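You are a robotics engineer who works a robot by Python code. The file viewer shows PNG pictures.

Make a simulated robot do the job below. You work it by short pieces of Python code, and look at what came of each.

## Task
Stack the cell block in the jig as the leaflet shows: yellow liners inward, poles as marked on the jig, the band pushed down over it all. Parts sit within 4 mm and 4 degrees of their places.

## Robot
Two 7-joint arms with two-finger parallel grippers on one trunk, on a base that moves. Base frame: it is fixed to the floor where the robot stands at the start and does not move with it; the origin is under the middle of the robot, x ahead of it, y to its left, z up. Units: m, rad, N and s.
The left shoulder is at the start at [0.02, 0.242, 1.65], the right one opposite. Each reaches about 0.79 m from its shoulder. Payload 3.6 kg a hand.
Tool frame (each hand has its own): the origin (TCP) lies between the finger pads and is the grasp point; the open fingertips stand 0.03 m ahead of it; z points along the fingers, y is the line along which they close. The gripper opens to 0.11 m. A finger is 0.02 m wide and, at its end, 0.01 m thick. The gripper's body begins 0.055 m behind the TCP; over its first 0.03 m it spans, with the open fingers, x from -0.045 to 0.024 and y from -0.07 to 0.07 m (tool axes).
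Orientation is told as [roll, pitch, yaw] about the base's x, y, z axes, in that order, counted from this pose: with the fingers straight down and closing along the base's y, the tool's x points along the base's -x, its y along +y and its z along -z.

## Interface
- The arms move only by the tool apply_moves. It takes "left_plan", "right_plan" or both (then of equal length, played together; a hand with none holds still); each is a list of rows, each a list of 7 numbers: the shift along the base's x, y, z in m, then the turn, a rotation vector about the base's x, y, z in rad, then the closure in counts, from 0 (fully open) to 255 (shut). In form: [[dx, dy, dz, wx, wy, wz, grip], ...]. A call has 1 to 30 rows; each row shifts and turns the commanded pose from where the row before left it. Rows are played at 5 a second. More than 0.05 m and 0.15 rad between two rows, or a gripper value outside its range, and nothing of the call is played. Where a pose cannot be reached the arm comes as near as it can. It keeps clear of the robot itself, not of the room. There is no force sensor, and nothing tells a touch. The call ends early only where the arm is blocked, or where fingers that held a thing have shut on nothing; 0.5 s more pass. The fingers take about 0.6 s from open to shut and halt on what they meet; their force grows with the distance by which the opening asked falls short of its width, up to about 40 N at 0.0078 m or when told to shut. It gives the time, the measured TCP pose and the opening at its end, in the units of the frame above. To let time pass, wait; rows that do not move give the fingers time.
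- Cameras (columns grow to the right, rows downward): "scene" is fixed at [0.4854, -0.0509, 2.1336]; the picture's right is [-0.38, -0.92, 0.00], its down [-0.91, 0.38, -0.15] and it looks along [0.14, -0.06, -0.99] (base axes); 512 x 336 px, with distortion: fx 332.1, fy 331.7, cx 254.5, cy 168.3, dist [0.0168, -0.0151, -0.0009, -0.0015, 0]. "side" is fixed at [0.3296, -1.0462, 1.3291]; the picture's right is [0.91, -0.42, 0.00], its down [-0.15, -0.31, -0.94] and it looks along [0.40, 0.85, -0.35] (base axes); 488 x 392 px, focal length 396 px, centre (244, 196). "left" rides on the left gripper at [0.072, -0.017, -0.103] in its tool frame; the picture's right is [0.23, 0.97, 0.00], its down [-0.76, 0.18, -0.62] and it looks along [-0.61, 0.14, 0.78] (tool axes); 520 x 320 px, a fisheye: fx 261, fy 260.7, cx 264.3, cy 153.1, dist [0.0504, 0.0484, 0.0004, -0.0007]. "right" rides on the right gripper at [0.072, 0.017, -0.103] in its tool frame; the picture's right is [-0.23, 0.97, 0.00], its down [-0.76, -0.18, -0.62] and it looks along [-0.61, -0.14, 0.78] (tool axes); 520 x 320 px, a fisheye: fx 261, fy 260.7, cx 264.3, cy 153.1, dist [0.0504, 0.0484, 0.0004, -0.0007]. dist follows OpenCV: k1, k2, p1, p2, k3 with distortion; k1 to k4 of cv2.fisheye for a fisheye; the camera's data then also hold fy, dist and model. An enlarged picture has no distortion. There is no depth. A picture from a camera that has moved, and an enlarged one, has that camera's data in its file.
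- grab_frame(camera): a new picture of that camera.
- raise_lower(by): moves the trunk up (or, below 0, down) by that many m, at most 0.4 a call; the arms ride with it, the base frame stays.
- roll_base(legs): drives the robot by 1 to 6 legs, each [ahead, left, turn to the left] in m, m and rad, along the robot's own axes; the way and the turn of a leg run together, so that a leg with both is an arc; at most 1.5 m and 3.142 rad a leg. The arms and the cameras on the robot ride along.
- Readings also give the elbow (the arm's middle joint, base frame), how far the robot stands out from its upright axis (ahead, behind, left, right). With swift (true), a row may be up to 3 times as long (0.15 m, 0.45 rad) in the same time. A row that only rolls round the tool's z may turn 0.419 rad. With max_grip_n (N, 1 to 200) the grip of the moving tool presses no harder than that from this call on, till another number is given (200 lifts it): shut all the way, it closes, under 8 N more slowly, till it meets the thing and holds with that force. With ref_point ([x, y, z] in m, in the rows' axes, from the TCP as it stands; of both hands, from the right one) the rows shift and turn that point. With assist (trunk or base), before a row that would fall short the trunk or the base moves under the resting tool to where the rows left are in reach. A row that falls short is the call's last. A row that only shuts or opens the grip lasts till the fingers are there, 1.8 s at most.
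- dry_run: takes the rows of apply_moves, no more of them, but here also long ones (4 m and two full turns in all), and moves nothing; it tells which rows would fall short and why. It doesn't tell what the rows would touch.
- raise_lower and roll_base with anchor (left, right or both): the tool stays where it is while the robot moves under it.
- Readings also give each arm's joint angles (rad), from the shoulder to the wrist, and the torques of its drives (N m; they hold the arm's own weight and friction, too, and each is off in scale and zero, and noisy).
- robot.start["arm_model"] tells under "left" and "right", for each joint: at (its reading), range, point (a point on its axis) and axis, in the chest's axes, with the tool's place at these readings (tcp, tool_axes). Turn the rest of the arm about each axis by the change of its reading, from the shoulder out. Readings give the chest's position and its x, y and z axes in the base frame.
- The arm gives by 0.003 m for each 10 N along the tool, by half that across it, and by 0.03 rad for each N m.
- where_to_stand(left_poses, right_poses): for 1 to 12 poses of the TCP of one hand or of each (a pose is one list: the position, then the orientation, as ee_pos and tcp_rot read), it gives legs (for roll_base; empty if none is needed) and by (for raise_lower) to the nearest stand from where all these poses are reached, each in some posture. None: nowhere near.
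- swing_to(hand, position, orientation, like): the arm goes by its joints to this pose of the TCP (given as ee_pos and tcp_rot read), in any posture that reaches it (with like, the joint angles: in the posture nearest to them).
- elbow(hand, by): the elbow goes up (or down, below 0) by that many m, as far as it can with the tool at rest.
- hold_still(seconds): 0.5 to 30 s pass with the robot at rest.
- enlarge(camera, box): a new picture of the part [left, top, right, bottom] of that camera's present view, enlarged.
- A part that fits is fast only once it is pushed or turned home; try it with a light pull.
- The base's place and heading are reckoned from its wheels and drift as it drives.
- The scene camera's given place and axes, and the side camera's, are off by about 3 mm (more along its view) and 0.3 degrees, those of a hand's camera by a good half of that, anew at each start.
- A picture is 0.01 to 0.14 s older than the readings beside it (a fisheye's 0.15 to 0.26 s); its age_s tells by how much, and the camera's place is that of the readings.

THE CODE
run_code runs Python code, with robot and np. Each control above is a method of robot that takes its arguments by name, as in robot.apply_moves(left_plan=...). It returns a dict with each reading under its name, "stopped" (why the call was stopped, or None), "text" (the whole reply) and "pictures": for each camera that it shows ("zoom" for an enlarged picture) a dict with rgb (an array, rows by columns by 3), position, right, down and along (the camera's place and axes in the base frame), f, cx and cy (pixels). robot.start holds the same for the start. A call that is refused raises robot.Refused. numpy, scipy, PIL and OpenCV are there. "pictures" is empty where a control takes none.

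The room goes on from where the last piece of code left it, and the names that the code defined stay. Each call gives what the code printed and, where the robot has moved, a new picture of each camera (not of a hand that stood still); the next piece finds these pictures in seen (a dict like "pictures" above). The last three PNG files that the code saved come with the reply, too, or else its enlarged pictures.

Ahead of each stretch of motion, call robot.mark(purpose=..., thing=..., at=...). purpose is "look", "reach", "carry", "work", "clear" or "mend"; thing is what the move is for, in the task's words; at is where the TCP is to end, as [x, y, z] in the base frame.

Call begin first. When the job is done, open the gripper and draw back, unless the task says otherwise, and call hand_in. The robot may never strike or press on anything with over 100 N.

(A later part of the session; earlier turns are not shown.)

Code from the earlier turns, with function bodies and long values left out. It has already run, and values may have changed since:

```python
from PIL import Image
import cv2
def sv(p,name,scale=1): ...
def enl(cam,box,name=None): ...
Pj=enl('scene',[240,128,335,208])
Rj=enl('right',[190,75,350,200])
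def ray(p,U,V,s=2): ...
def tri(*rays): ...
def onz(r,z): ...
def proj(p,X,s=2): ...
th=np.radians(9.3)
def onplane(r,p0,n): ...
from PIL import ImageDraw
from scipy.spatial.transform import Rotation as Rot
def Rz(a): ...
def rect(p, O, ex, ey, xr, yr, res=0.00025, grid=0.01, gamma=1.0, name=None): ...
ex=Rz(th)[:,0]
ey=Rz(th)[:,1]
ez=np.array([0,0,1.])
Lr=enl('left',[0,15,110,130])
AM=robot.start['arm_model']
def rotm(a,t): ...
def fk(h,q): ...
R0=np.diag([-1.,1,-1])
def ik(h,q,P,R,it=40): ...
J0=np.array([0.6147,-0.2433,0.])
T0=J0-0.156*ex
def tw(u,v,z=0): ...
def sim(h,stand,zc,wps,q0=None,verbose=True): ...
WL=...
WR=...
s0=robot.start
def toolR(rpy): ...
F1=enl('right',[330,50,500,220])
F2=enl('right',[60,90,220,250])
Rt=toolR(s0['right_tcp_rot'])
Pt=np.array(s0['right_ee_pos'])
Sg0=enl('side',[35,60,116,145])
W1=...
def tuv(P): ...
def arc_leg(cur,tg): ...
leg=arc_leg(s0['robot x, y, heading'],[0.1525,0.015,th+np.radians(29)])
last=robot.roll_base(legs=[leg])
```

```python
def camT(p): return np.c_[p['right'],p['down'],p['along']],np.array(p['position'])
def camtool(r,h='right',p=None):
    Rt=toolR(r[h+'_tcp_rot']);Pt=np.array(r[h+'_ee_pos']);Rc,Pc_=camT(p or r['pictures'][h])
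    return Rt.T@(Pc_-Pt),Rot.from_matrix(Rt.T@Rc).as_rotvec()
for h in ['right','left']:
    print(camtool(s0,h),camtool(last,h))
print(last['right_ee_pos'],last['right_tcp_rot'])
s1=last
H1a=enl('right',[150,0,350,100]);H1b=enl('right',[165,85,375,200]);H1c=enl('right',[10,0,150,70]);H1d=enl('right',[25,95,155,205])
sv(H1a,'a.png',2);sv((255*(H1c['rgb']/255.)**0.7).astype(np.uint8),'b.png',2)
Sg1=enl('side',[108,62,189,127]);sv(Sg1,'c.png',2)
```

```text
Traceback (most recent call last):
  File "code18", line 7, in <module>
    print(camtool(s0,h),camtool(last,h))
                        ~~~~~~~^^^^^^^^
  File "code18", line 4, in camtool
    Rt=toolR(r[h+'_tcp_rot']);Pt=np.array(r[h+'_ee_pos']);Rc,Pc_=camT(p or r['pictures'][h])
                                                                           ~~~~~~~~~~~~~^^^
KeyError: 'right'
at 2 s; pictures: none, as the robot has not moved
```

```python
for h in ['right','left']:
    print(camtool(s0,h),camtool(last,h,robot.grab_frame(camera=h)['pictures'][h]))
print(last['right_ee_pos'],last['right_tcp_rot'])
s1=last
H1a=enl('right',[150,0,350,100]);H1b=enl('right',[165,85,375,200]);H1c=enl('right',[10,0,150,70]);H1d=enl('right',[25,95,155,205])
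sv(H1a,'a.png',2);sv((255*(H1c['rgb']/255.)**0.7).astype(np.uint8),'b.png',2)
Sg1=enl('side',[108,62,189,127]);sv(Sg1,'c.png',2)
print({k:v for k,v in H1c.items() if k!='rgb'})
```

```text
(array([ 0.0736,  0.0161, -0.1032]), array([-0.4806, -0.6021,  1.7227])) (array([ 0.0727,  0.0182, -0.1036]), array([-0.4787, -0.6041,  1.7216]))
(array([ 0.0727, -0.0165, -0.1023]), array([-0.5657, -0.4504,  1.2856])) (array([ 0.0729, -0.0169, -0.1038]), array([-0.565 , -0.4486,  1.287 ]))
[0.5564, 0.0729, 1.1875] [0.0, 0.0, 0.66]
{'position': array([0.4878, 0.0427, 1.2911]), 'right': array([-0.4188,  0.9081, -0.001 ]), 'down': array([0.7092, 0.3277, 0.6243]), 'along': array([ 0.5672,  0.2608, -0.7812]), 'f': 551.3, 'cx': 782.2, 'cy': 591.1, 'age_s': 0.202}
at 2 s; pictures: a.png, b.png, c.png
```

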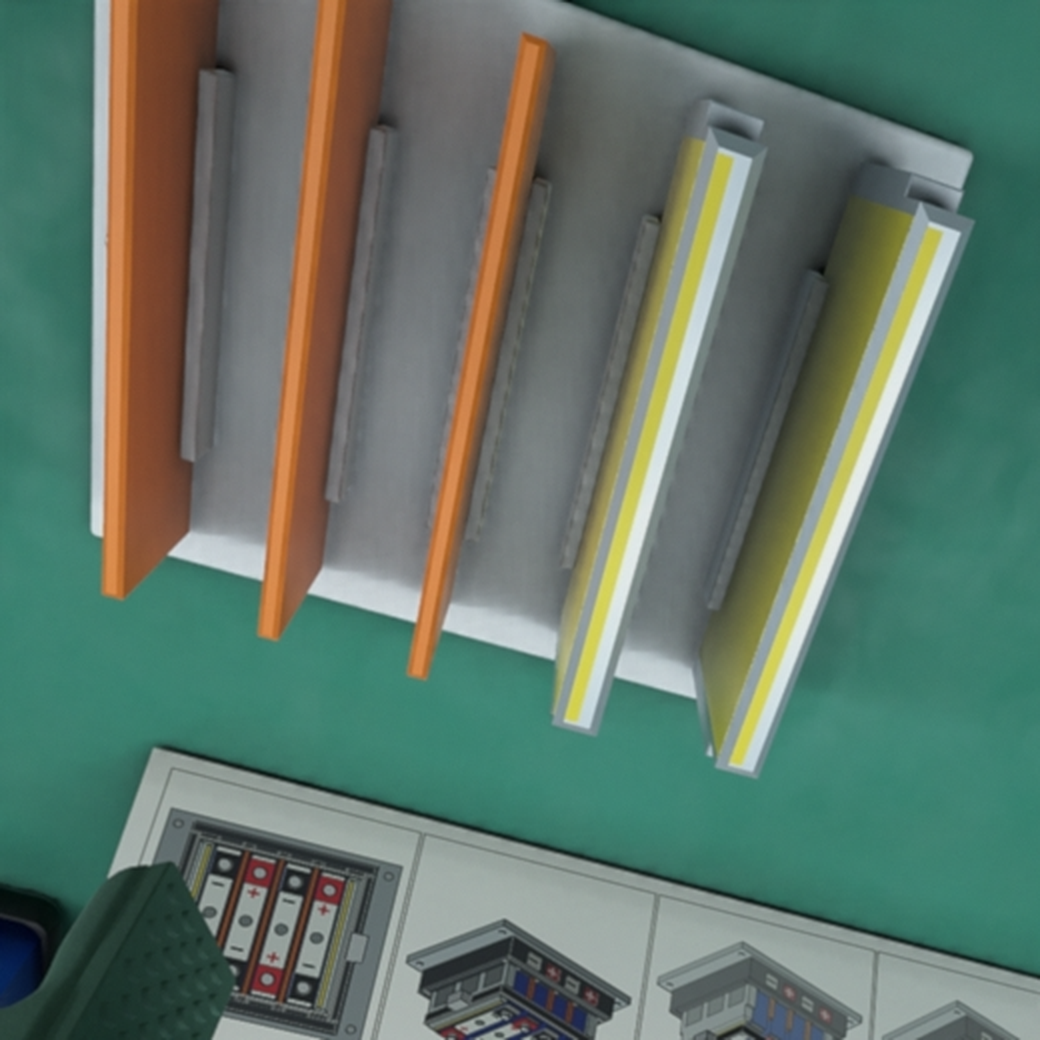

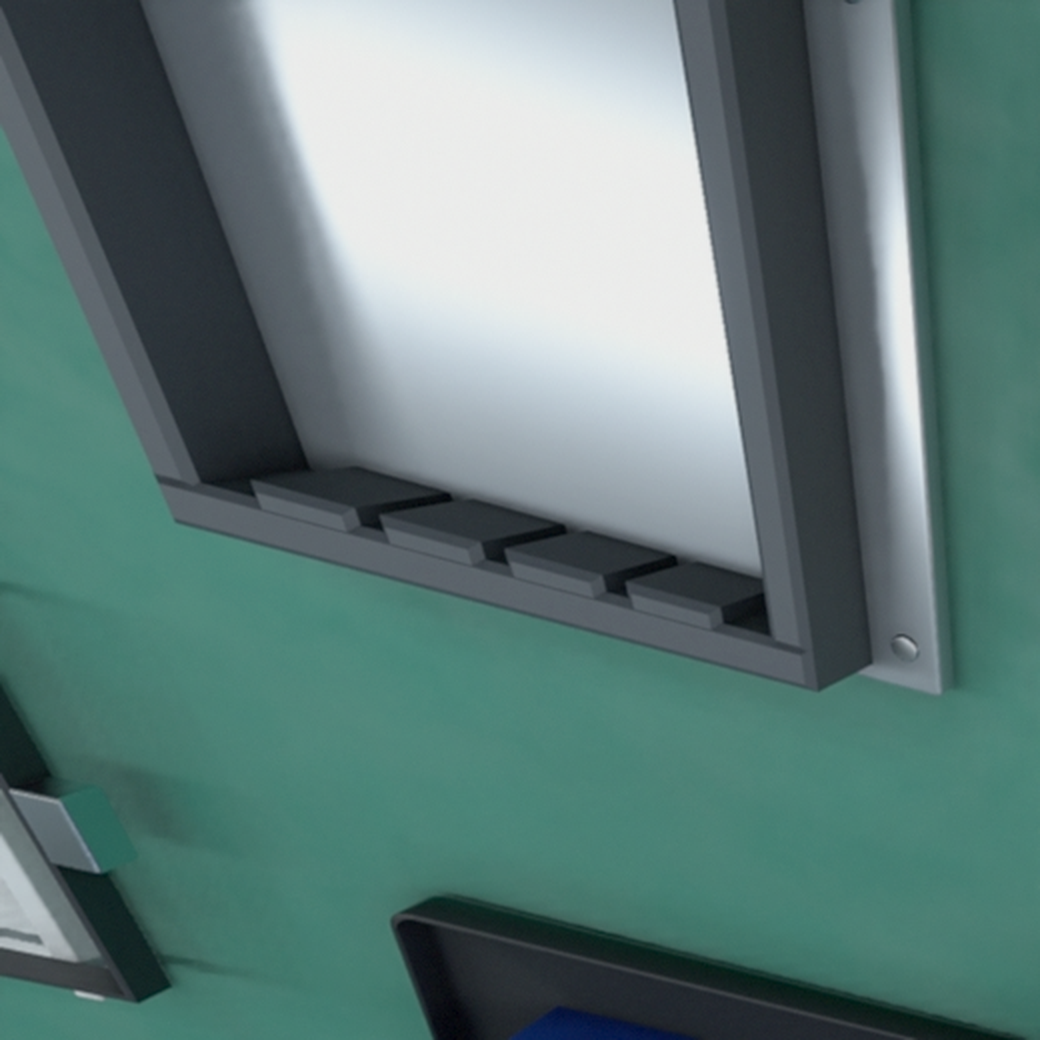

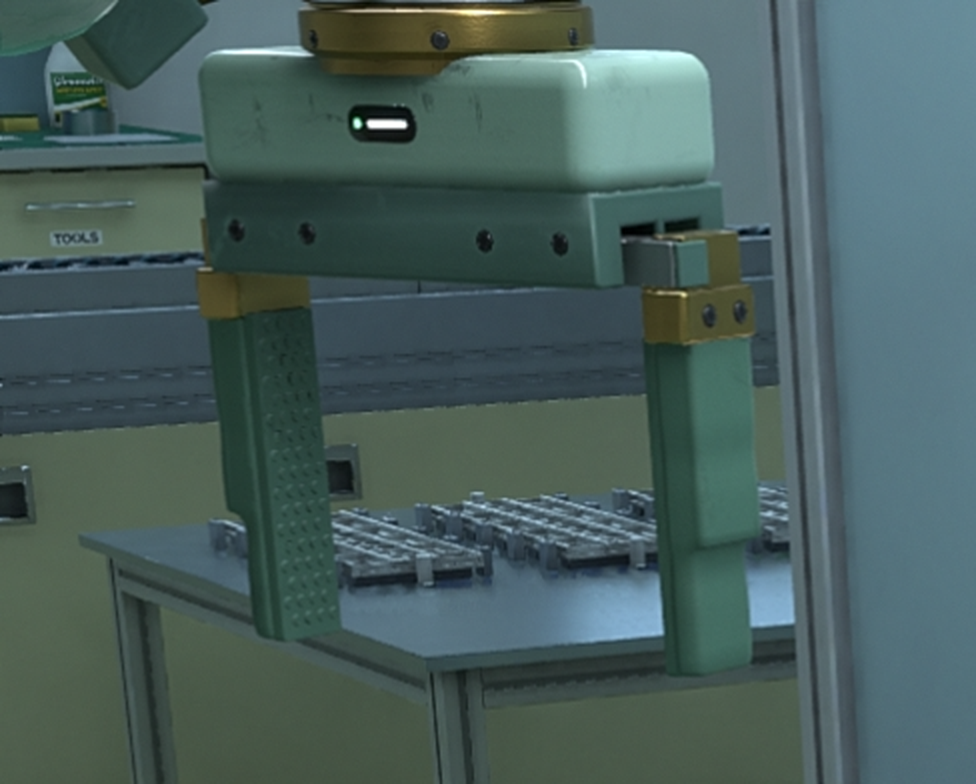

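```python
last=robot.raise_lower(by=-0.15);print(last['text'])
s2=last
H2a=enl('right',[160,0,400,180]);H2b=enl('right',[120,130,380,230]);H2c=enl('right',[0,0,110,100]);H2d=enl('right',[0,130,120,250])
print(camtool(s2,'right',H2a))
sv(H2a,'a.png',2);sv((255*(H2c['rgb']/255.)**0.7).astype(np.uint8),'b.png',2)
Sg2=enl('side',[112,108,193,173]);sv(Sg2,'c.png',2)
```

```text
time: 4.8
left_ee_pos: [0.1471, 0.6564, 1.0621]
left_tcp_rot: [0.0, 0.0, 0.66]
left_opening: 0.11
left_joint angles: [0.265, 0.684, -0.01, 1.26, 1.283, -1.925, 0.436]
left_joint torques: [9.52, 9.02, 4.75, 5.3, 0.18, -0.14, -0.17]
left_elbow: [-0.0308, 0.4272, 1.2726]
right_ee_pos: [0.5575, 0.0737, 1.0375]
right_tcp_rot: [0.0, 0.0, 0.66]
right_opening: 0.1099
right_joint angles: [0.101, 0.113, -0.236, 1.724, 0.939, -2.243, 1.058]
right_joint torques: [8.67, -0.35, 0.49, 6.06, -0.13, 0.05, -0.06]
right_elbow: [0.3769, -0.1494, 1.1953]
trunk travel left (down, up): [-0.613, 0.15]
robot x, y, heading: [0.1536, 0.0148, 0.658]
stands out: [0.447, 0.282, 0.58, 0.327]
chest position: [0.1498, 0.0141, 1.4998]
chest axes: [[0.7903, 0.6127, -0.0058], [-0.6127, 0.7903, -0.0001], [0.0045, 0.0036, 1.0]]
(array([ 0.0725,  0.0182, -0.1037]), array([-0.4789, -0.6011,  1.7236]))
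at 5 s; pictures: scene, right, left, side, a.png, b.png, c.png
```

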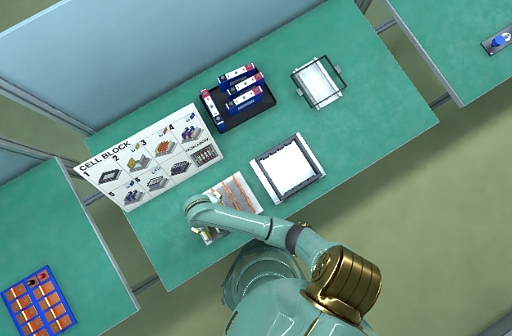

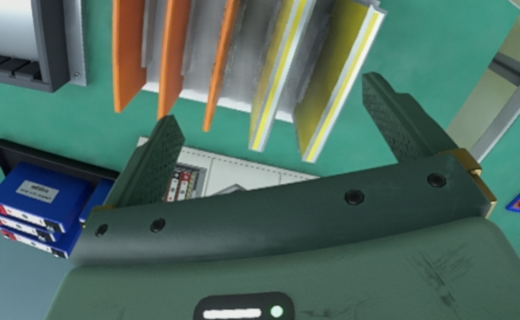

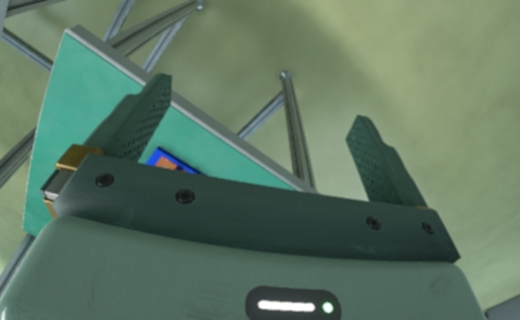

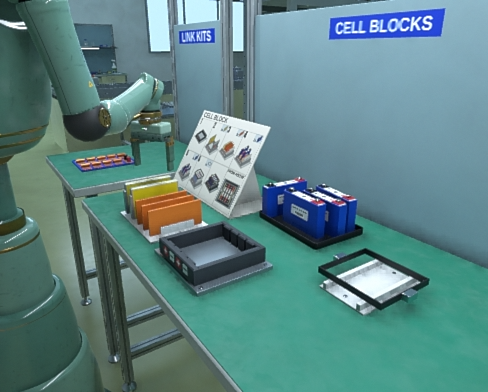

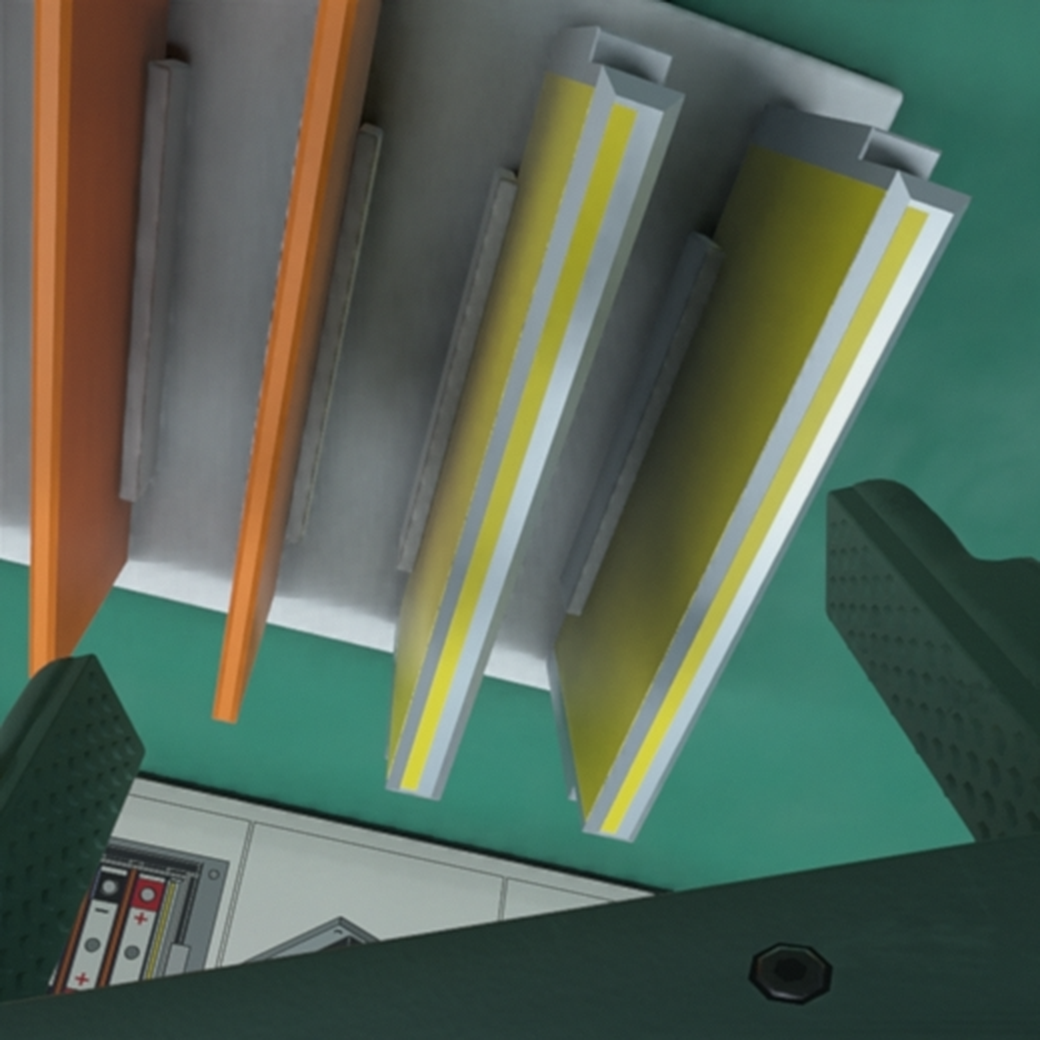

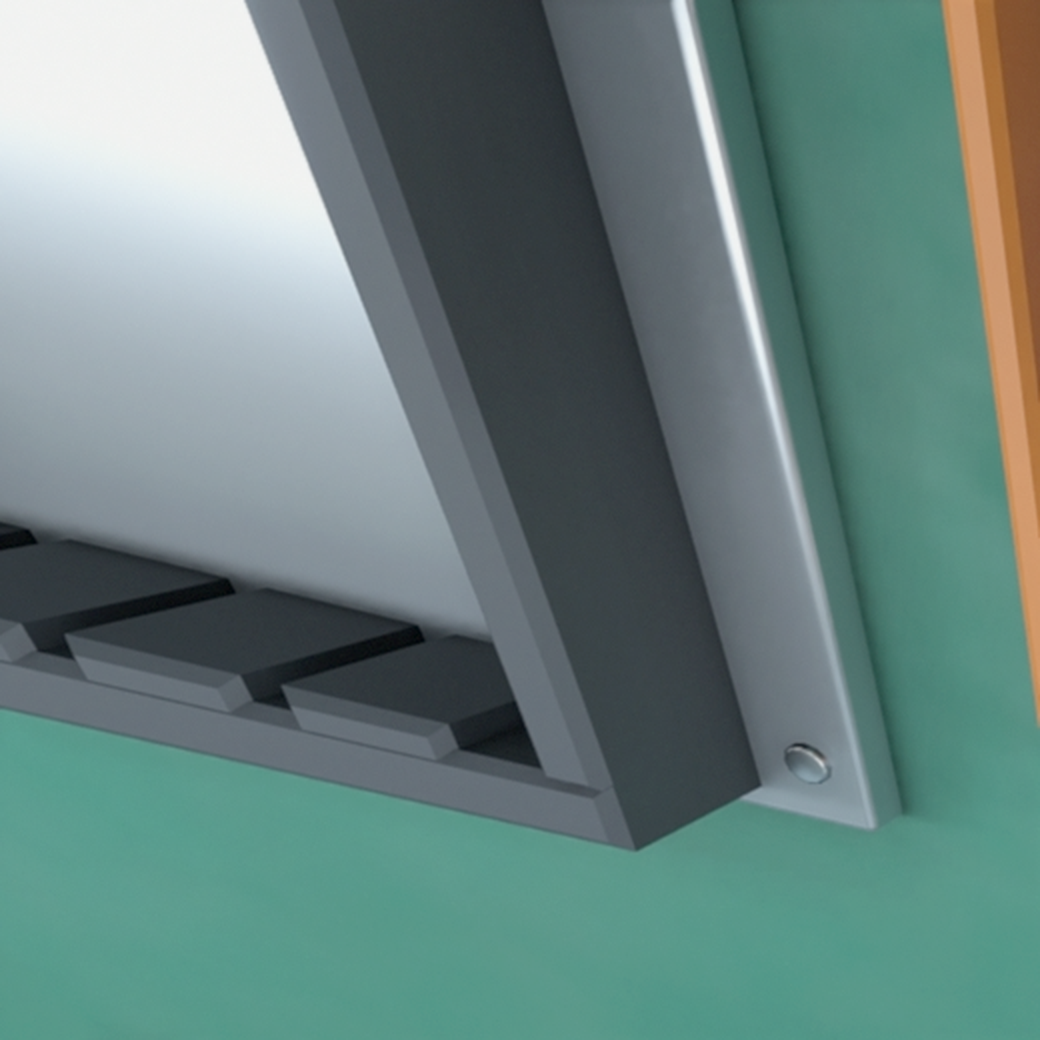

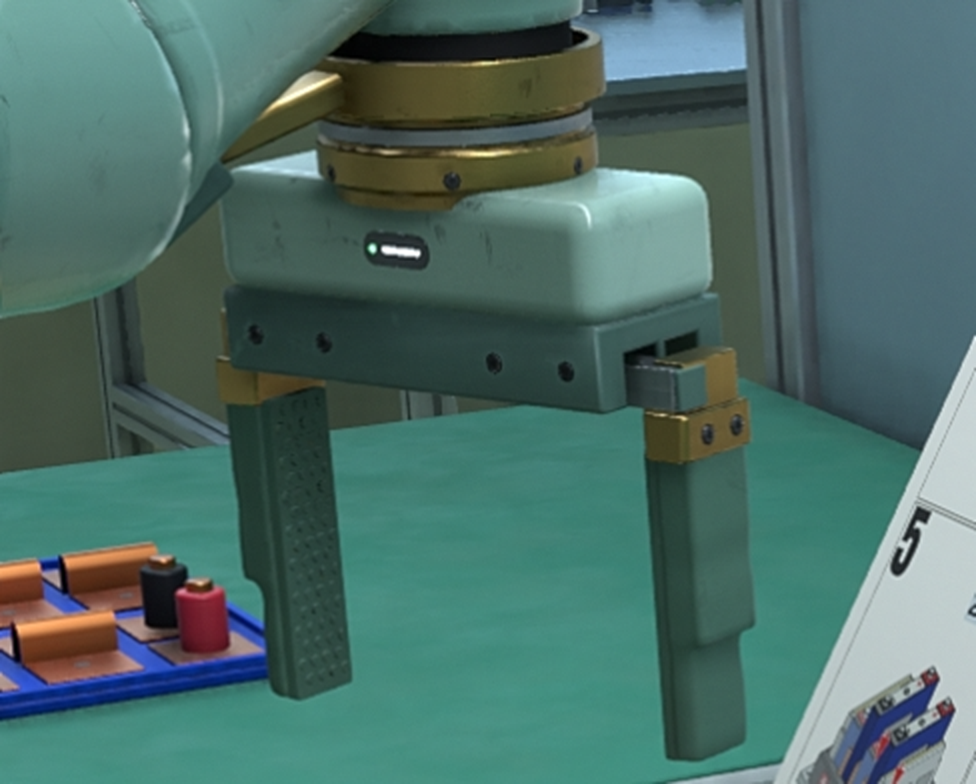

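```python
def gm(p,g=0.6): return (255*(p['rgb']/255.)**g).astype(np.uint8)
G1=enl('right',[335,62,460,212]);G2=enl('right',[85,108,200,242])
sv(gm(G1),'a.png',2);sv(gm(G2),'b.png',2);sv(gm(Pj),'c.png',2)
```

```text
at 5 s; pictures: a.png, b.png, c.png
```

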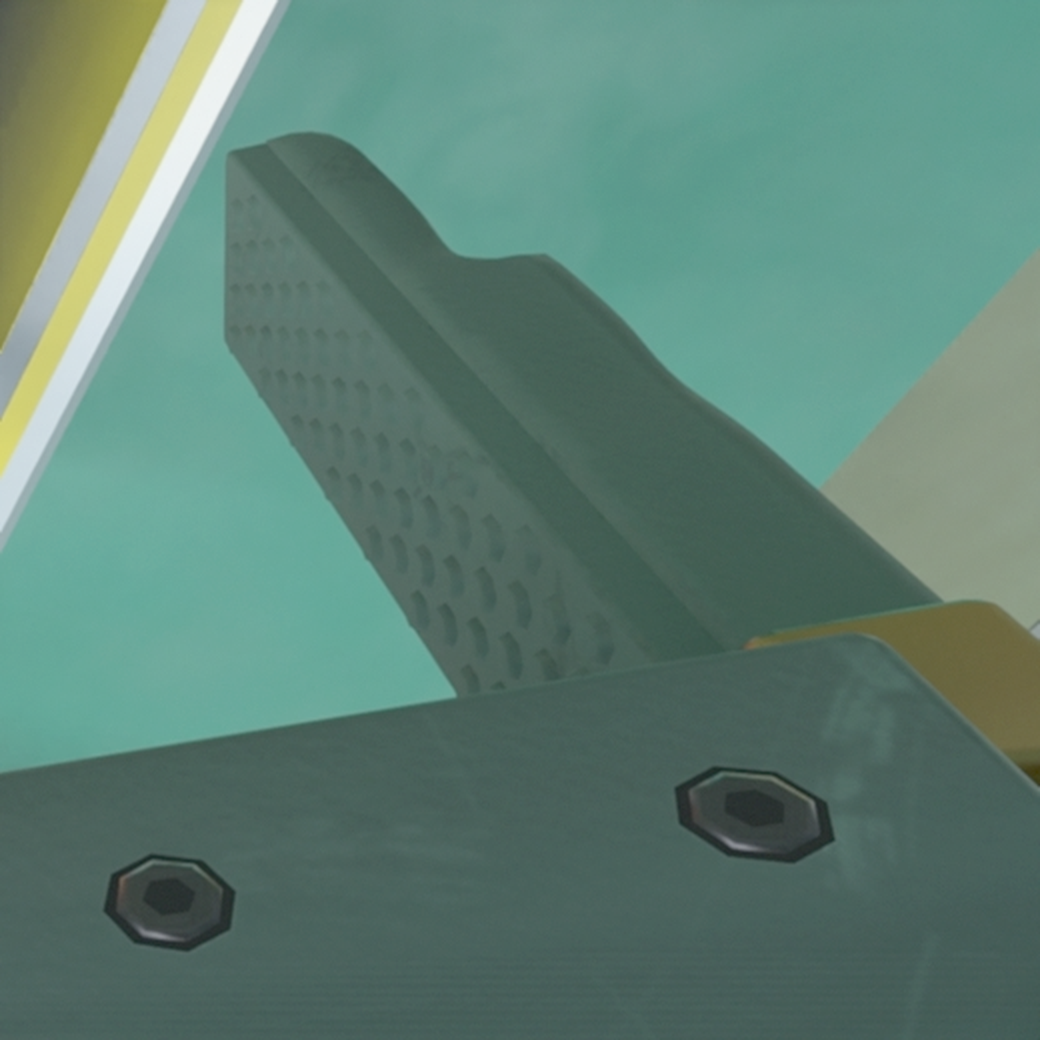

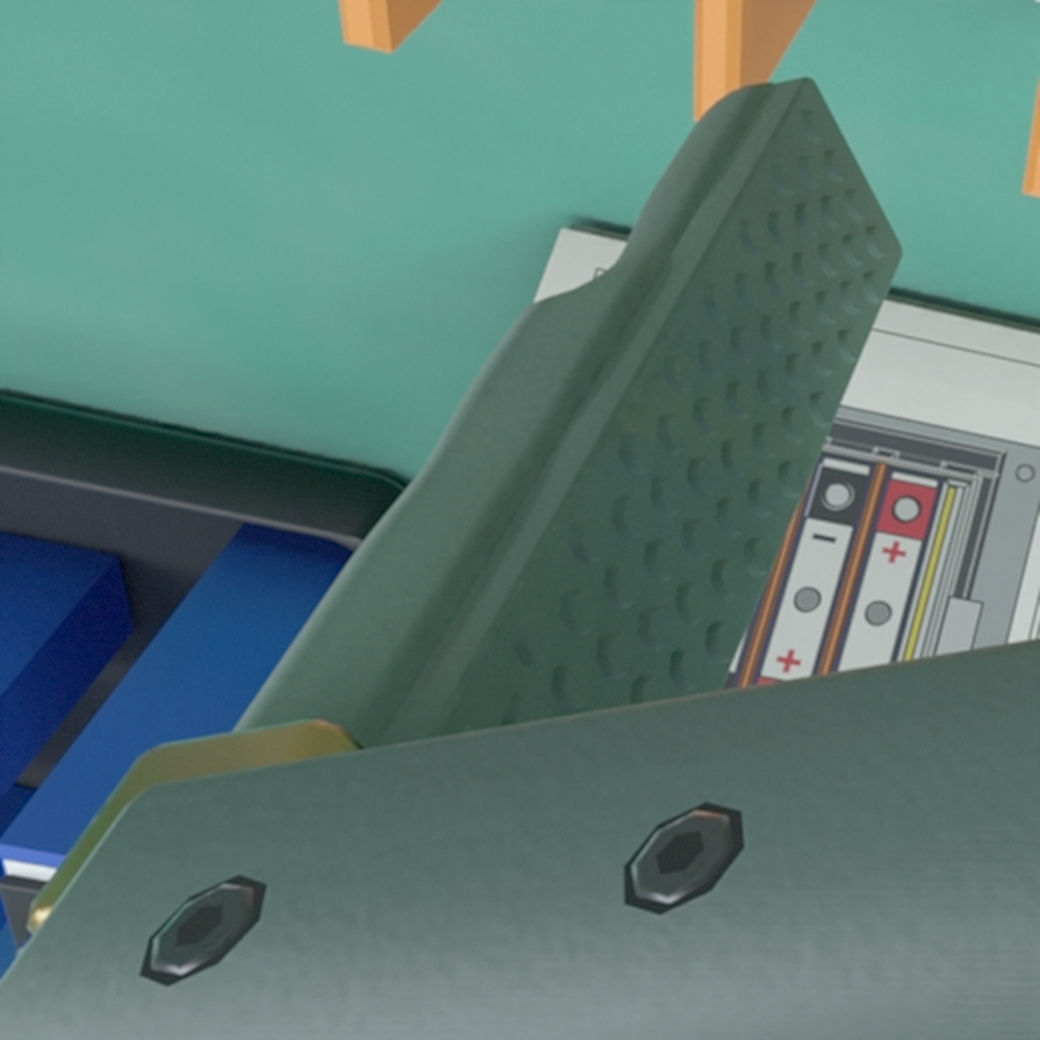

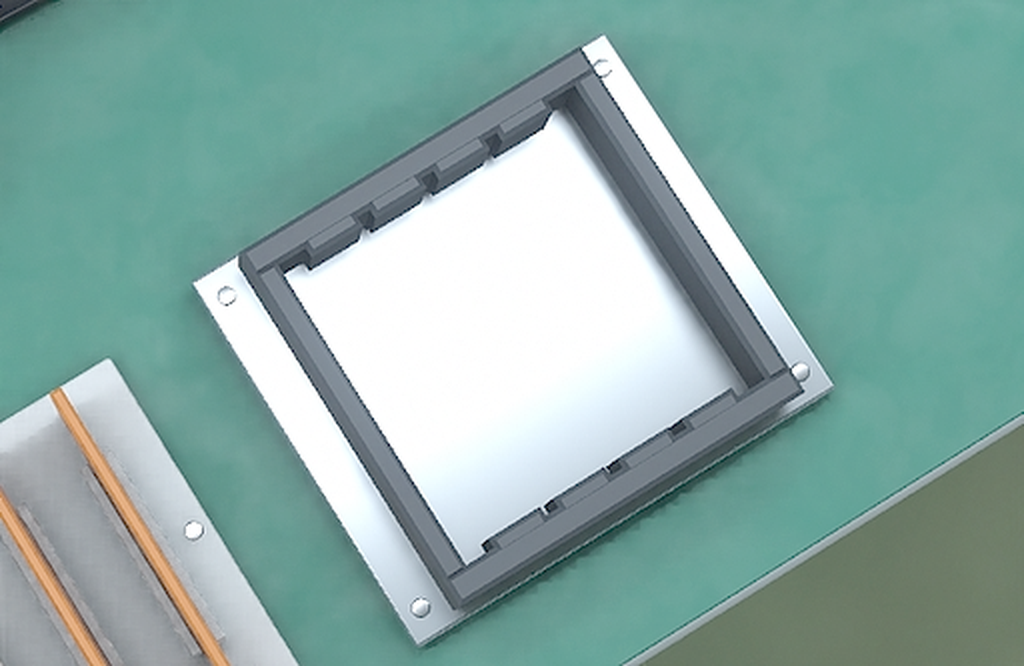

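```python
src=r'''
from scipy.spatial import ConvexHull
PAR={};PRI={}
def addp(n,v,s):
    v=np.atleast_1d(np.array(v,float));PAR[n]=v.copy();PRI[n]=(v.copy(),np.ones(len(v))*np.array(s,float))
def rv(v): return Rot.from_rotvec(v).as_matrix()
MOUNT={'right':(np.array([0.0724,0.0173,-0.1034]),rv([-0.4794,-0.6024,1.7226])),'left':(np.array([0.0724,-0.017,-0.1034]),rv([-0.5653,-0.4495,1.2863]))}
ST={};VIEW={};OBJ={};OBS={}
def add_state(n,r,p,h='right',stand=None):
    Rt=toolR(r[h+'_tcp_rot']);Pt=np.array(r[h+'_ee_pos']);Rc,Pc_=camT(p)
    R2=Rot.from_matrix(Rc).as_matrix()@MOUNT[h][1].T;P2=Pc_-R2@MOUNT[h][0]
    ST[n]=dict(P=(Pt+P2)/2,R=Rot.from_matrix(np.array([Rt,R2])).mean().as_matrix(),h=h,stand=stand,Pt=Pt,P2=P2,r=r)
    addp('st_'+n,np.zeros(6),[0.0005]*3+[0.001]*3)
def tool(P,n):
    s=ST[n];d=P['st_'+n];R=rv(d[3:])@s['R'];t=s['P']+d[:3]
    if s['stand']:
        o=P[s['stand']];Q=Rz(o[2]);t=Q@(t-J0)+J0+np.r_[o[:2],0];R=Q@R
    return R,t
def add_view(n,p,cam): VIEW[n]=dict(p=p,cam=cam)
def campose(P,v):
    c=v['cam']
    if c in ('scene','side'):
        R,t=camT(v['p']);d=P[c];return rv(d[3:])@Rot.from_matrix(R).as_matrix(),t+d[:3]
    R,t=tool(P,c);h=ST[c]['h'];d=P['m_'+h]
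    return R@rv(d[3:])@MOUNT[h][1],t+R@(MOUNT[h][0]+d[:3])
def cal(n,P=None):
    v=VIEW[n] if isinstance(n,str) else dict(p=n[0],cam=n[1]);R,t=campose(P or PAR,v);q=dict(v['p']);q.update(position=t,right=R[:,0],down=R[:,1],along=R[:,2]);return q
def pj(p,R,t,X):
    Y=(X-t)@R;return np.c_[Y[:,0]/Y[:,2]*p['f']+p['cx'],Y[:,1]/Y[:,2]*p['f']+p['cy']]
SG=np.array([[-1,-1],[1,-1],[1,1],[-1,1]])
def ring(cx,cy,hx,hy,z): return np.c_[SG*[hx,hy]+[cx,cy],np.full(4,z)]
def cbox(cx,cy,hx,hy,z0,z1,c,cz): return np.r_[ring(cx,cy,hx,hy,z0),ring(cx,cy,hx,hy,z1-cz),ring(cx,cy,hx-c,hy-c,z1)]
def cedges(o,rings=(0,1,2)): return [(o+4*r+k,o+4*r+(k+1)%4) for r in rings for k in range(4)]+[(o+k,o+4+k) for k in range(4)]
def poseR(q): return Rz(q[3]) if len(q)==4 else Rz(q[3])@rv([q[4],q[5],0])
def place(q,V): return V@poseR(q).T+q[:3]
def jigV(P):
    a,b,t,h,c,cz,bt,tw_,pit,sx,sy,sz,t2=P['jigd']
    V=[cbox(s*(b+t/2),0,t/2,a+t2,0,h,c,cz) for s in(-1,1)]+[cbox(0,s*(a+t2/2),b,t2/2,0,h,c,cz) for s in(-1,1)]
    for v in V[2:]: v[8:,0]=v[4:8,0]
    for s in(-1,1):
        for k in(-1.5,-.5,.5,1.5): V.append(cbox(s*(bt+0.005),k*pit,0.005,tw_,0,h,c,cz))
    V.append(ring(0,0,sx,sy,sz))
    return place(P['jig'],np.concatenate(V))
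def jig_edges():
    E=[]
    for i in range(4):
        for a,b in cedges(12*i):
            if i>=2 and not (a//4==b//4 and a%4 in(0,2)): continue
            E.append((a,b))
    for i in range(4,12):
        keep=(1,2) if i<8 else (0,3)
        E+=[(a,b) for a,b in cedges(12*i) if a%4 in keep and b%4 in keep]
    return E
def sepL(P):
    L,T,H,c=P['sepd'];return cbox(0,0,L,T,-H,0,c,c)
def endL(P):
    L,T,H,c,cz,L2,H2=P['endd'];return np.r_[cbox(0,0,L,T,-H,0,c,cz),cbox(0,0,L2,T,-H,-H2,1e-4,1e-4)]
def cellL(P):
    L,T,H,c=P['celld'];return cbox(0,0,L,T,-H,0,c,c)
KIND={'sep':(sepL,cedges(0),[slice(0,12)]),'cell':(cellL,cedges(0,(0,1)),[slice(0,12)]),
      'end':(endL,cedges(0,(1,2))+cedges(12,(0,))+[(17,18),(19,16)],[slice(0,12),slice(12,24)])}
def add_part(n,kind,q,s):
    addp(n,q,s);f,E,H=KIND[kind];OBJ[n]=dict(V=lambda P,n=n,f=f:place(P[n],f(P)),E=E,H=H,dep=[n,kind+'d'])
def gripL(P):
    xs,zs,y1,y2,px,py,pz=P['gripd']
    return np.array([[xs,y1,zs],[xs,y2,zs],[xs,-y2,zs],[xs,-y1,zs],[px,py,pz],[-px,py,pz],[px,-py,pz],[-px,-py,pz]])
def add_grip(st):
    def V(P):
        R,t=tool(P,st);return gripL(P)@R.T+t
    OBJ['g_'+st]=dict(V=V,E=[],H=[],dep=None)
def pt(view,obj,idx,U,V,s=1.0):
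    i,j=(idx,idx) if np.isscalar(idx) else idx
    OBS.setdefault((view,obj,'pt'),np.zeros((0,8)))
    OBS[(view,obj,'pt')]=np.r_[OBS[(view,obj,'pt')],[[i,j,.5,U/2,V/2,1,0,s],[i,j,.5,U/2,V/2,0,1,s]]]
def resid(P,keys,split=False):
    Vs={};Cs={};out=[]
    for k in keys:
        v,o,_=k;A=OBS[k]
        if o not in Vs: Vs[o]=OBJ[o]['V'](P)
        c=VIEW[v]['cam']
        if c not in Cs: Cs[c]=campose(P,VIEW[v])
        X=Vs[o][A[:,0].astype(int)]*(1-A[:,2:3])+Vs[o][A[:,1].astype(int)]*A[:,2:3]
        out.append(((pj(VIEW[v]['p'],*Cs[c],X)-A[:,3:5])*A[:,5:7]).sum(1)/A[:,7])
    return out if split else np.concatenate(out)
SD={}
def solve(free=None,keys=None,it=5,show=False):
    free=list(free or PAR);keys=[k for k in (keys or OBS) if len(OBS[k])]
    mu=np.concatenate([PRI[n][0] for n in free]);sg=np.concatenate([PRI[n][1] for n in free])
    for i in range(it):
        rs=resid(PAR,keys,True);r=np.concatenate(rs);off=np.r_[0,np.cumsum([len(x) for x in rs])]
        if i<2:
            J=np.zeros((len(r),len(mu)));c=0
            for n in free:
                Q=dict(PAR);Q[n]=PAR[n]+1e-5*np.cos(np.arange(len(PAR[n]))*1.7);r2=resid(Q,keys,True)
                ks=[m for m in range(len(keys)) if np.any(r2[m]!=rs[m])]
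                rows=np.concatenate([np.arange(off[m],off[m+1]) for m in ks]) if ks else None
                for a in range(len(PAR[n])):
                    if ks:
                        Q[n]=PAR[n].copy();Q[n][a]+=1e-6;J[rows,c]=(resid(Q,[keys[m] for m in ks])-r[rows])/1e-6
                    c+=1
            J=J*sg
        x=np.concatenate([PAR[n] for n in free]);dx=np.zeros(len(x))
        for m in range(6):
            rr=r+J@dx;w=np.ones(len(r)) if (i==0 and m==0) else 1/(1+(rr/1.5)**2)
            Hs=(J.T*w)@J+np.eye(len(x));dx=-np.linalg.solve(Hs,(J.T*w)@r+(x-mu)/sg)
        x=x+dx*sg;sd=np.sqrt(np.diag(np.linalg.inv(Hs)))*sg;c=0
        for n in free:
            l=len(PAR[n]);PAR[n]=x[c:c+l];SD[n]=sd[c:c+l];c+=l
    if show:
        for k,r in zip(keys,resid(PAR,keys,True)): print(k,len(r),'med %.2f max %.1f'%(np.median(np.abs(r)),np.abs(r).max()))
def rep(names):
    for n in names: print(n,np.round(PAR[n]*1000,1),'+-',np.round(SD.get(n,0)*1000,1))
def hidden(X,t,occ):
    h=np.zeros(len(X),bool);D=t-X;Ln=np.linalg.norm(D,axis=1);D=D/Ln[:,None]
    for eq in occ:
        a=D@eq[:,:3].T;b=-(X@eq[:,:3].T+eq[:,3]+5e-5)
        with np.errstate(all='ignore'): s=b/a
        lo=np.where(a<0,s,-np.inf).max(1);hi=np.where(a>0,s,np.inf).min(1)
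        h|=(np.minimum(hi,Ln)>np.maximum(lo,0)+1e-5)
    return h
def hulls(objs,grip=None):
    occ=[]
    for o in objs:
        V=OBJ[o]['V'](PAR)
        occ+=[ConvexHull(V[s]).equations for s in OBJ[o]['H']]
    if grip:
        R,t=tool(PAR,grip);w=ST[grip]['r'][ST[grip]['h']+'_opening']/2
        for B in [np.r_[ring(0,s*(w+0.008),0.013,0.010,-0.06),ring(0,s*(w+0.007),0.012,0.009,0.033)] for s in(-1,1)]+[np.r_[ring(-0.01,0,0.036,0.07,-0.054),ring(-0.01,0,0.036,0.07,-0.25)]]:
            occ.append(ConvexHull(B@R.T+t).equations)
    return occ
def samples(view,objs,occ,step=2.0):
    v=VIEW[view];p=v['p'];R,t=campose(PAR,v);Hh,Ww=p['rgb'].shape[:2];out=[]
    for o in objs:
        V=OBJ[o]['V'](PAR);dep=(V-t)@R[:,2];uv=pj(p,R,t,V)
        for i,j in OBJ[o]['E']:
            if min(dep[i],dep[j])<0.01: continue
            d=uv[j]-uv[i];L=np.linalg.norm(d)
            if L<4: continue
            s=np.arange(1,L-1,step)/L;u=uv[i]+s[:,None]*d
            ok=(u[:,0]>3)&(u[:,1]>3)&(u[:,0]<Ww-3)&(u[:,1]<Hh-3)
            if not ok.any(): continue
            s=s[ok];u=u[ok];tt=s/dep[j]/((1-s)/dep[i]+s/dep[j]);X=V[i]+tt[:,None]*(V[j]-V[i])
            ok=~hidden(X,t,occ)
            if ok.any(): out.append((o,i,j,tt[ok],u[ok],np.array([-d[1],d[0]])/L))
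    return out
def overlay(view,objs,name,grip=None,g=0.7,occ=None,sc=2):
    im=Image.fromarray(gm(VIEW[view]['p'],g));im=im.resize((im.width*sc,im.height*sc),Image.LANCZOS);d=ImageDraw.Draw(im)
    for o,i,j,tt,u,n in samples(view,objs,hulls(occ or objs,grip),3.0):
        for x,y in u*sc: d.rectangle([x-0.5,y-0.5,x+0.5,y+0.5],fill=(255,0,255) if o!='jig' else (255,40,0))
    im.save(name)
def find_edges(view,objs,occ=None,grip=None,rad=3.0,sig=0.7,mask=None,thr=2.0):
    S=samples(view,list(dict.fromkeys(list(objs)+list(occ or []))),hulls(occ or objs,grip))
    im=(255*(VIEW[view]['p']['rgb']/255.)**0.7).astype(np.float32)
    if not S: return
    allu=np.concatenate([s[4] for s in S]);alli=np.concatenate([np.full(len(s[4]),k) for k,s in enumerate(S)]);alln=np.concatenate([np.tile(s[5],(len(s[4]),1)) for s in S])
    res={o:[] for o in objs};ds=np.arange(-rad-1.5,rad+1.51,0.25)
    for k,(o,i,j,tt,u,n) in enumerate(S):
        if o not in res: continue
        rows=[];oth=allu[(alli!=k)&(np.abs(alln@n)>0.9)]
        m=6 if len(tt)<60 else 12
        for a in range(0,len(tt)-m+1,m):
            uu=u[a:a+m]
            if np.linalg.norm(uu[-1]-uu[0])>2*m: continue
            c=uu[m//2]
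            if mask is not None and not mask(*(c*2)): continue
            lo,hi=-rad,rad
            dd=(oth-c);dn=dd@n;near=(np.abs(dd@[n[1],-n[0]])<3)&(np.abs(dn)>0.05)
            if near.any():
                dn=dn[near]
                if np.abs(dn).min()<2.5: continue
                if (dn>0).any(): hi=min(hi,dn[dn>0].min()/2)
                if (dn<0).any(): lo=max(lo,dn[dn<0].max()/2)
            G=(uu[:,None,:]+ds[None,:,None]*n-0.5).astype(np.float32)
            pr=cv2.remap(im,G[...,0],G[...,1],cv2.INTER_CUBIC).mean(0)
            g=np.linalg.norm(pr[4:]-pr[:-4],axis=1);dc=ds[2:-2]
            idx=np.where((dc>=lo)&(dc<=hi))[0];b=idx[np.argmax(g[idx])]
            if b in(idx[0],idx[-1]) or g[b]<thr*1.7: continue
            w=np.clip(g[b-3:b+4]-0.6*g[b],0,None);e=(w*dc[b-3:b+4]).sum()/w.sum()
            rows.append([i,j,tt[a+m//2],*(c+e*n),*n,sig*(1.5 if g[b]<10 else 1)])
        for r in rows: r[7]*=max(1,np.sqrt(len(rows)/4))
        res[o]+=rows
    for o in objs: OBS[(view,o,'e')]=np.array(res[o]).reshape(-1,8)
'''
exec(src)
for c in['scene','side']: addp(c,np.zeros(6),[0.005]*3+[0.007]*3)
for h in['right','left']: addp('m_'+h,np.zeros(6),[0.002]*3+[0.003]*3)
addp('stand0',np.zeros(3),[0.006,0.006,0.01])
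addp('jig',[0.6147,-0.2433,0.86,th],[0.02,0.02,0.02,0.05])
addp('jigd',[0.080,0.080,0.013,0.04,0.0025,0.0025,0.075,0.0143,0.0345,0.0855,0.1045,0.002,0.013],0.002)
OBJ['jig']=dict(V=jigV,E=jig_edges(),H=[slice(12*i,12*i+12) for i in range(12)])
addp('sepd',[0.079,0.0026,0.076,0.0012],[0.002,0.001,0.005,0.0005]);addp('endd',[0.074,0.007,0.099,0.003,0.003,0.079,0.02],[0.002,0.001,0.005,0.001,0.001,0.002,0.005]);addp('celld',[0.074,0.0135,0.097,0.001],[0.002,0.001,0.005,0.0005])
addp('gripd',[0.022,-0.064,0.05,0.028,0.0095,0.055,0.0297],[0.004,0.005,0.01,0.01,0.001,0.0015,0.0005])
ps6=[0.02,0.02,0.02,0.05,0.02,0.001]
for n,x,y in[('S1',0.584,-0.0496),('S2',0.5765,-0.0048),('S3',0.5694,0.041)]: add_part(n,'sep',[x,y,0.9316,th,0,0],ps6)
for n,x,y in[('E1',0.5608,0.0902),('E2',0.5525,0.1418)]: add_part(n,'end',[x,y,0.9544,th,0,0],ps6)
add_state('s0',s0,Rj,stand='stand0');add_state('s1',s1,H1a);add_state('s2',s2,H2a);add_state('l0',s0,Lr,'left','stand0')
for s in['s1','s2']: add_grip(s)
for n,c in dict(Pj='scene',Pj1='scene',Pj2='scene',Pr='scene',Pc='scene',Pb='scene',Sj='side',Sj1='side',Sj2='side',Sr='side',Sr1='side',Sc='side',Sb='side',Sg1='side',Sg2='side',Rj='s0',Lr='l0',H1a='s1',H1c='s1',H1d='s1',H2a='s2',H2c='s2',H2d='s2',G1='s2',G2='s2',F1='s0').items(): add_view(n,globals()[n],c)
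N=(8,11);Fa=(9,10)
for v,L in dict(H1a=[('S3',N,534,37),('S3',Fa,418,678),('S2',Fa,268,638),('S1',Fa,113,597),('E1',N,736,151),('E1',Fa,577,724),('E2',N,943,226),('E2',Fa,742,767)],
 H2a=[('E1',N,639,105),('E1',Fa,417,790),('E2',N,929,206),('E2',Fa,615,833),('S3',Fa,225,721)],
 Pr=[('S1',N,766,371),('S1',Fa,591,77),('S2',N,683,422),('S2',Fa,506,129),('S3',N,595,475),('S3',Fa,421,181),('E1',N,487,523),('E1',Fa,329,248),('E2',N,386,584),('E2',Fa,229,309)],
 Sr1=[('E2',N,87,157),('E2',Fa,611,63),('E1',N,159,213),('E1',Fa,697,115),('S3',N,212,368),('S3',Fa,819,244),('S2',N,283,428),('S2',Fa,903,296),('S1',N,359,493)],
 Lr=[('E2',N,363,413),('E1',N,149,397),('S3',N,20,333)]).items():
    for o,i,U,V in L: pt(v,o,i,U,V,1.5)
FR,BR,BL,FL=144,145,146,147;wFR,wFL,wBR,wBL=4,7,17,18
for v,L in dict(Pj=[(FR,800,371),(BR,602,68),(FL,420,607),(BL,227,295),(wFR,803,391),(wBR,581,47),(wFL,457,609),(wBL,238,256)],
 Sj=[(FR,381,635),(BR,866,461),(wFR,328,513),(wBR,868,335),(wFL,67,268),(0,333,628),(13,866,441)],
 Rj=[(FR,127,501),(FL,755,273),(BL,893,685),(wFR,131,535),(wFL,722,322),(0,149,466),(3,706,262)],
 H1c=[(BL,905,647),(wBL,820,690),(14,872,664)],H2c=[(BL,807,763),(wBL,637,851),(14,761,787)]).items():
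    for i,U,V in L: pt(v,'jig',i,U,V,1.5)
for v,o,L in[('Sg2','g_s2',[(0,255,334),(1,323,342),(2,494,363),(3,566,371),(4,298,699),(5,352,682)]),('Sg1','g_s1',[(0,236,230),(1,307,233),(2,484,240),(3,560,243),(4,284,640),(5,341,629)]),
  ('G1','g_s2',[(0,754,806),(1,168,896),(4,228,152),(5,224,340)]),('G2','g_s2',[(2,680,852),(3,199,927),(6,809,76),(7,903,251)])]:
    for i,U,V in L: pt(v,o,i,U,V,1.0 if i<4 else 2.0)
import time;t=time.time();solve(show=True);print(time.time()-t);rep(PAR)
overlay('Rj',['jig'],'a.png');overlay('Sr',['S1','S2','S3','E1','E2','jig'],'b.png');overlay('H2a',['S1','S2','S3','E1','E2'],'c.png',grip='s2')
```

```text
('H1a', 'S3', 'pt') 4 med 0.35 max 0.4
('H1a', 'S2', 'pt') 2 med 0.11 max 0.2
('H1a', 'S1', 'pt') 2 med 0.25 max 0.3
('H1a', 'E1', 'pt') 4 med 0.36 max 0.6
('H1a', 'E2', 'pt') 4 med 0.30 max 0.6
('H2a', 'E1', 'pt') 4 med 0.48 max 0.6
('H2a', 'E2', 'pt') 4 med 0.14 max 0.6
('H2a', 'S3', 'pt') 2 med 0.42 max 0.5
('Pr', 'S1', 'pt') 4 med 0.17 max 1.0
('Pr', 'S2', 'pt') 4 med 0.20 max 0.5
('Pr', 'S3', 'pt') 4 med 0.19 max 0.3
('Pr', 'E1', 'pt') 4 med 0.44 max 0.8
('Pr', 'E2', 'pt') 4 med 0.36 max 0.7
('Sr1', 'E2', 'pt') 4 med 0.67 max 0.8
('Sr1', 'E1', 'pt') 4 med 0.19 max 0.5
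('Sr1', 'S3', 'pt') 4 med 0.40 max 0.6
('Sr1', 'S2', 'pt') 4 med 0.27 max 0.3
('Sr1', 'S1', 'pt') 2 med 0.34 max 0.5
('Lr', 'E2', 'pt') 2 med 0.43 max 0.8
('Lr', 'E1', 'pt') 2 med 0.15 max 0.2
('Lr', 'S3', 'pt') 2 med 0.19 max 0.2
('Pj', 'jig', 'pt') 16 med 0.24 max 1.0
('Sj', 'jig', 'pt') 14 med 0.14 max 0.4
('Rj', 'jig', 'pt') 14 med 0.17 max 0.8
('H1c', 'jig', 'pt') 6 med 0.38 max 0.6
('H2c', 'jig', 'pt') 6 med 0.14 max 0.7
('Sg2', 'g_s2', 'pt') 12 med 0.15 max 0.5
('Sg1', 'g_s1', 'pt') 12 med 0.16 max 0.6
('G1', 'g_s2', 'pt') 8 med 0.12 max 0.6
('G2', 'g_s2', 'pt') 8 med 0.28 max 0.9
0.24730467796325684
scene [-0.3 -1.5 -0.9 -3.3  3.1  0.5] +- [4.2 4.1 3.1 3.4 3.4 2.6]
side [-5.1 -3.6  0.6  0.2  0.5 -0.6] +- [2.9 3.  2.8 2.3 1.9 2.4]
m_right [-1.1 -2.1  0.1  0.1 -2.   4.2] +- [0.5 0.2 0.7 1.1 2.  1.4]
m_left [-1.7 -1.  -1.3  1.5 -1.9 -1.6] +- [1.6 1.8 1.7 2.5 2.8 2.6]
stand0 [-1.6 -1.5 -0.6] +- [1.3 1.2 3.9]
jig [ 610.6 -248.5  862.   159.8] +- [0.8 1.  1.2 3.4]
jigd [ 79.5  80.2  13.2  39.7   2.5   2.8  75.   14.3  34.5  84.8 104.    1.   12.5] +- [1.4 1.4 1.4 1.4 2.  1.4 2.  2.  2.  0.4 0.4 0.7 1.4]
sepd [79.6  2.6 76.   1.2] +- [0.6 1.  5.  0.5]
endd [73.7  7.  99.   3.1  3.  79.  20. ] +- [0.9 1.  5.  0.9 1.  2.  5. ]
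celld [74.  13.5 97.   1. ] +- [2.  1.  5.  0.5]
gripd [ 23.8 -64.5  46.1  25.3   9.7  56.1  29.8] +- [0.4 0.7 0.3 0.2 0.2 0.3 0.5]
S1 [579.5 -54.8 932.6 154.8  -0.    0. ] +- [ 0.8  1.   1.3 10.5 20.   1. ]
S2 [572.  -10.  933.2 161.9  -0.    0.1] +- [ 0.7  1.   1.1  8.6 20.   1. ]
S3 [564.5  35.7 933.2 161.6  -0.    0.1] +- [ 0.6  0.6  1.   5.  20.   1. ]
E1 [556.1  84.9 955.7 158.8  -0.    0.1] +- [ 0.6  0.6  1.   4.7 20.   1. ]
E2 [547.9 136.2 955.5 162.1   0.   -0.1] +- [ 0.6  0.7  1.   5.  20.   1. ]
st_s0 [-0.1  0.1 -0.   0.1  0.2  0.1] +- [0.5 0.5 0.5 1.  1.  1. ]
st_s1 [ 0.3  0.2 -0.1  0.2 -0.3  0.3] +- [0.4 0.4 0.4 0.9 0.9 0.9]
st_s2 [-0.2 -0.2  0.1 -0.1 -0.  -0. ] +- [0.4 0.4 0.4 1.  0.9 0.9]
st_l0 [ 0.1 -0.1  0.1 -0.2 -0.1  0.2] +- [0.5 0.5 0.5 1.  1.  1. ]
at 5 s; pictures: a.png, b.png, c.png
```

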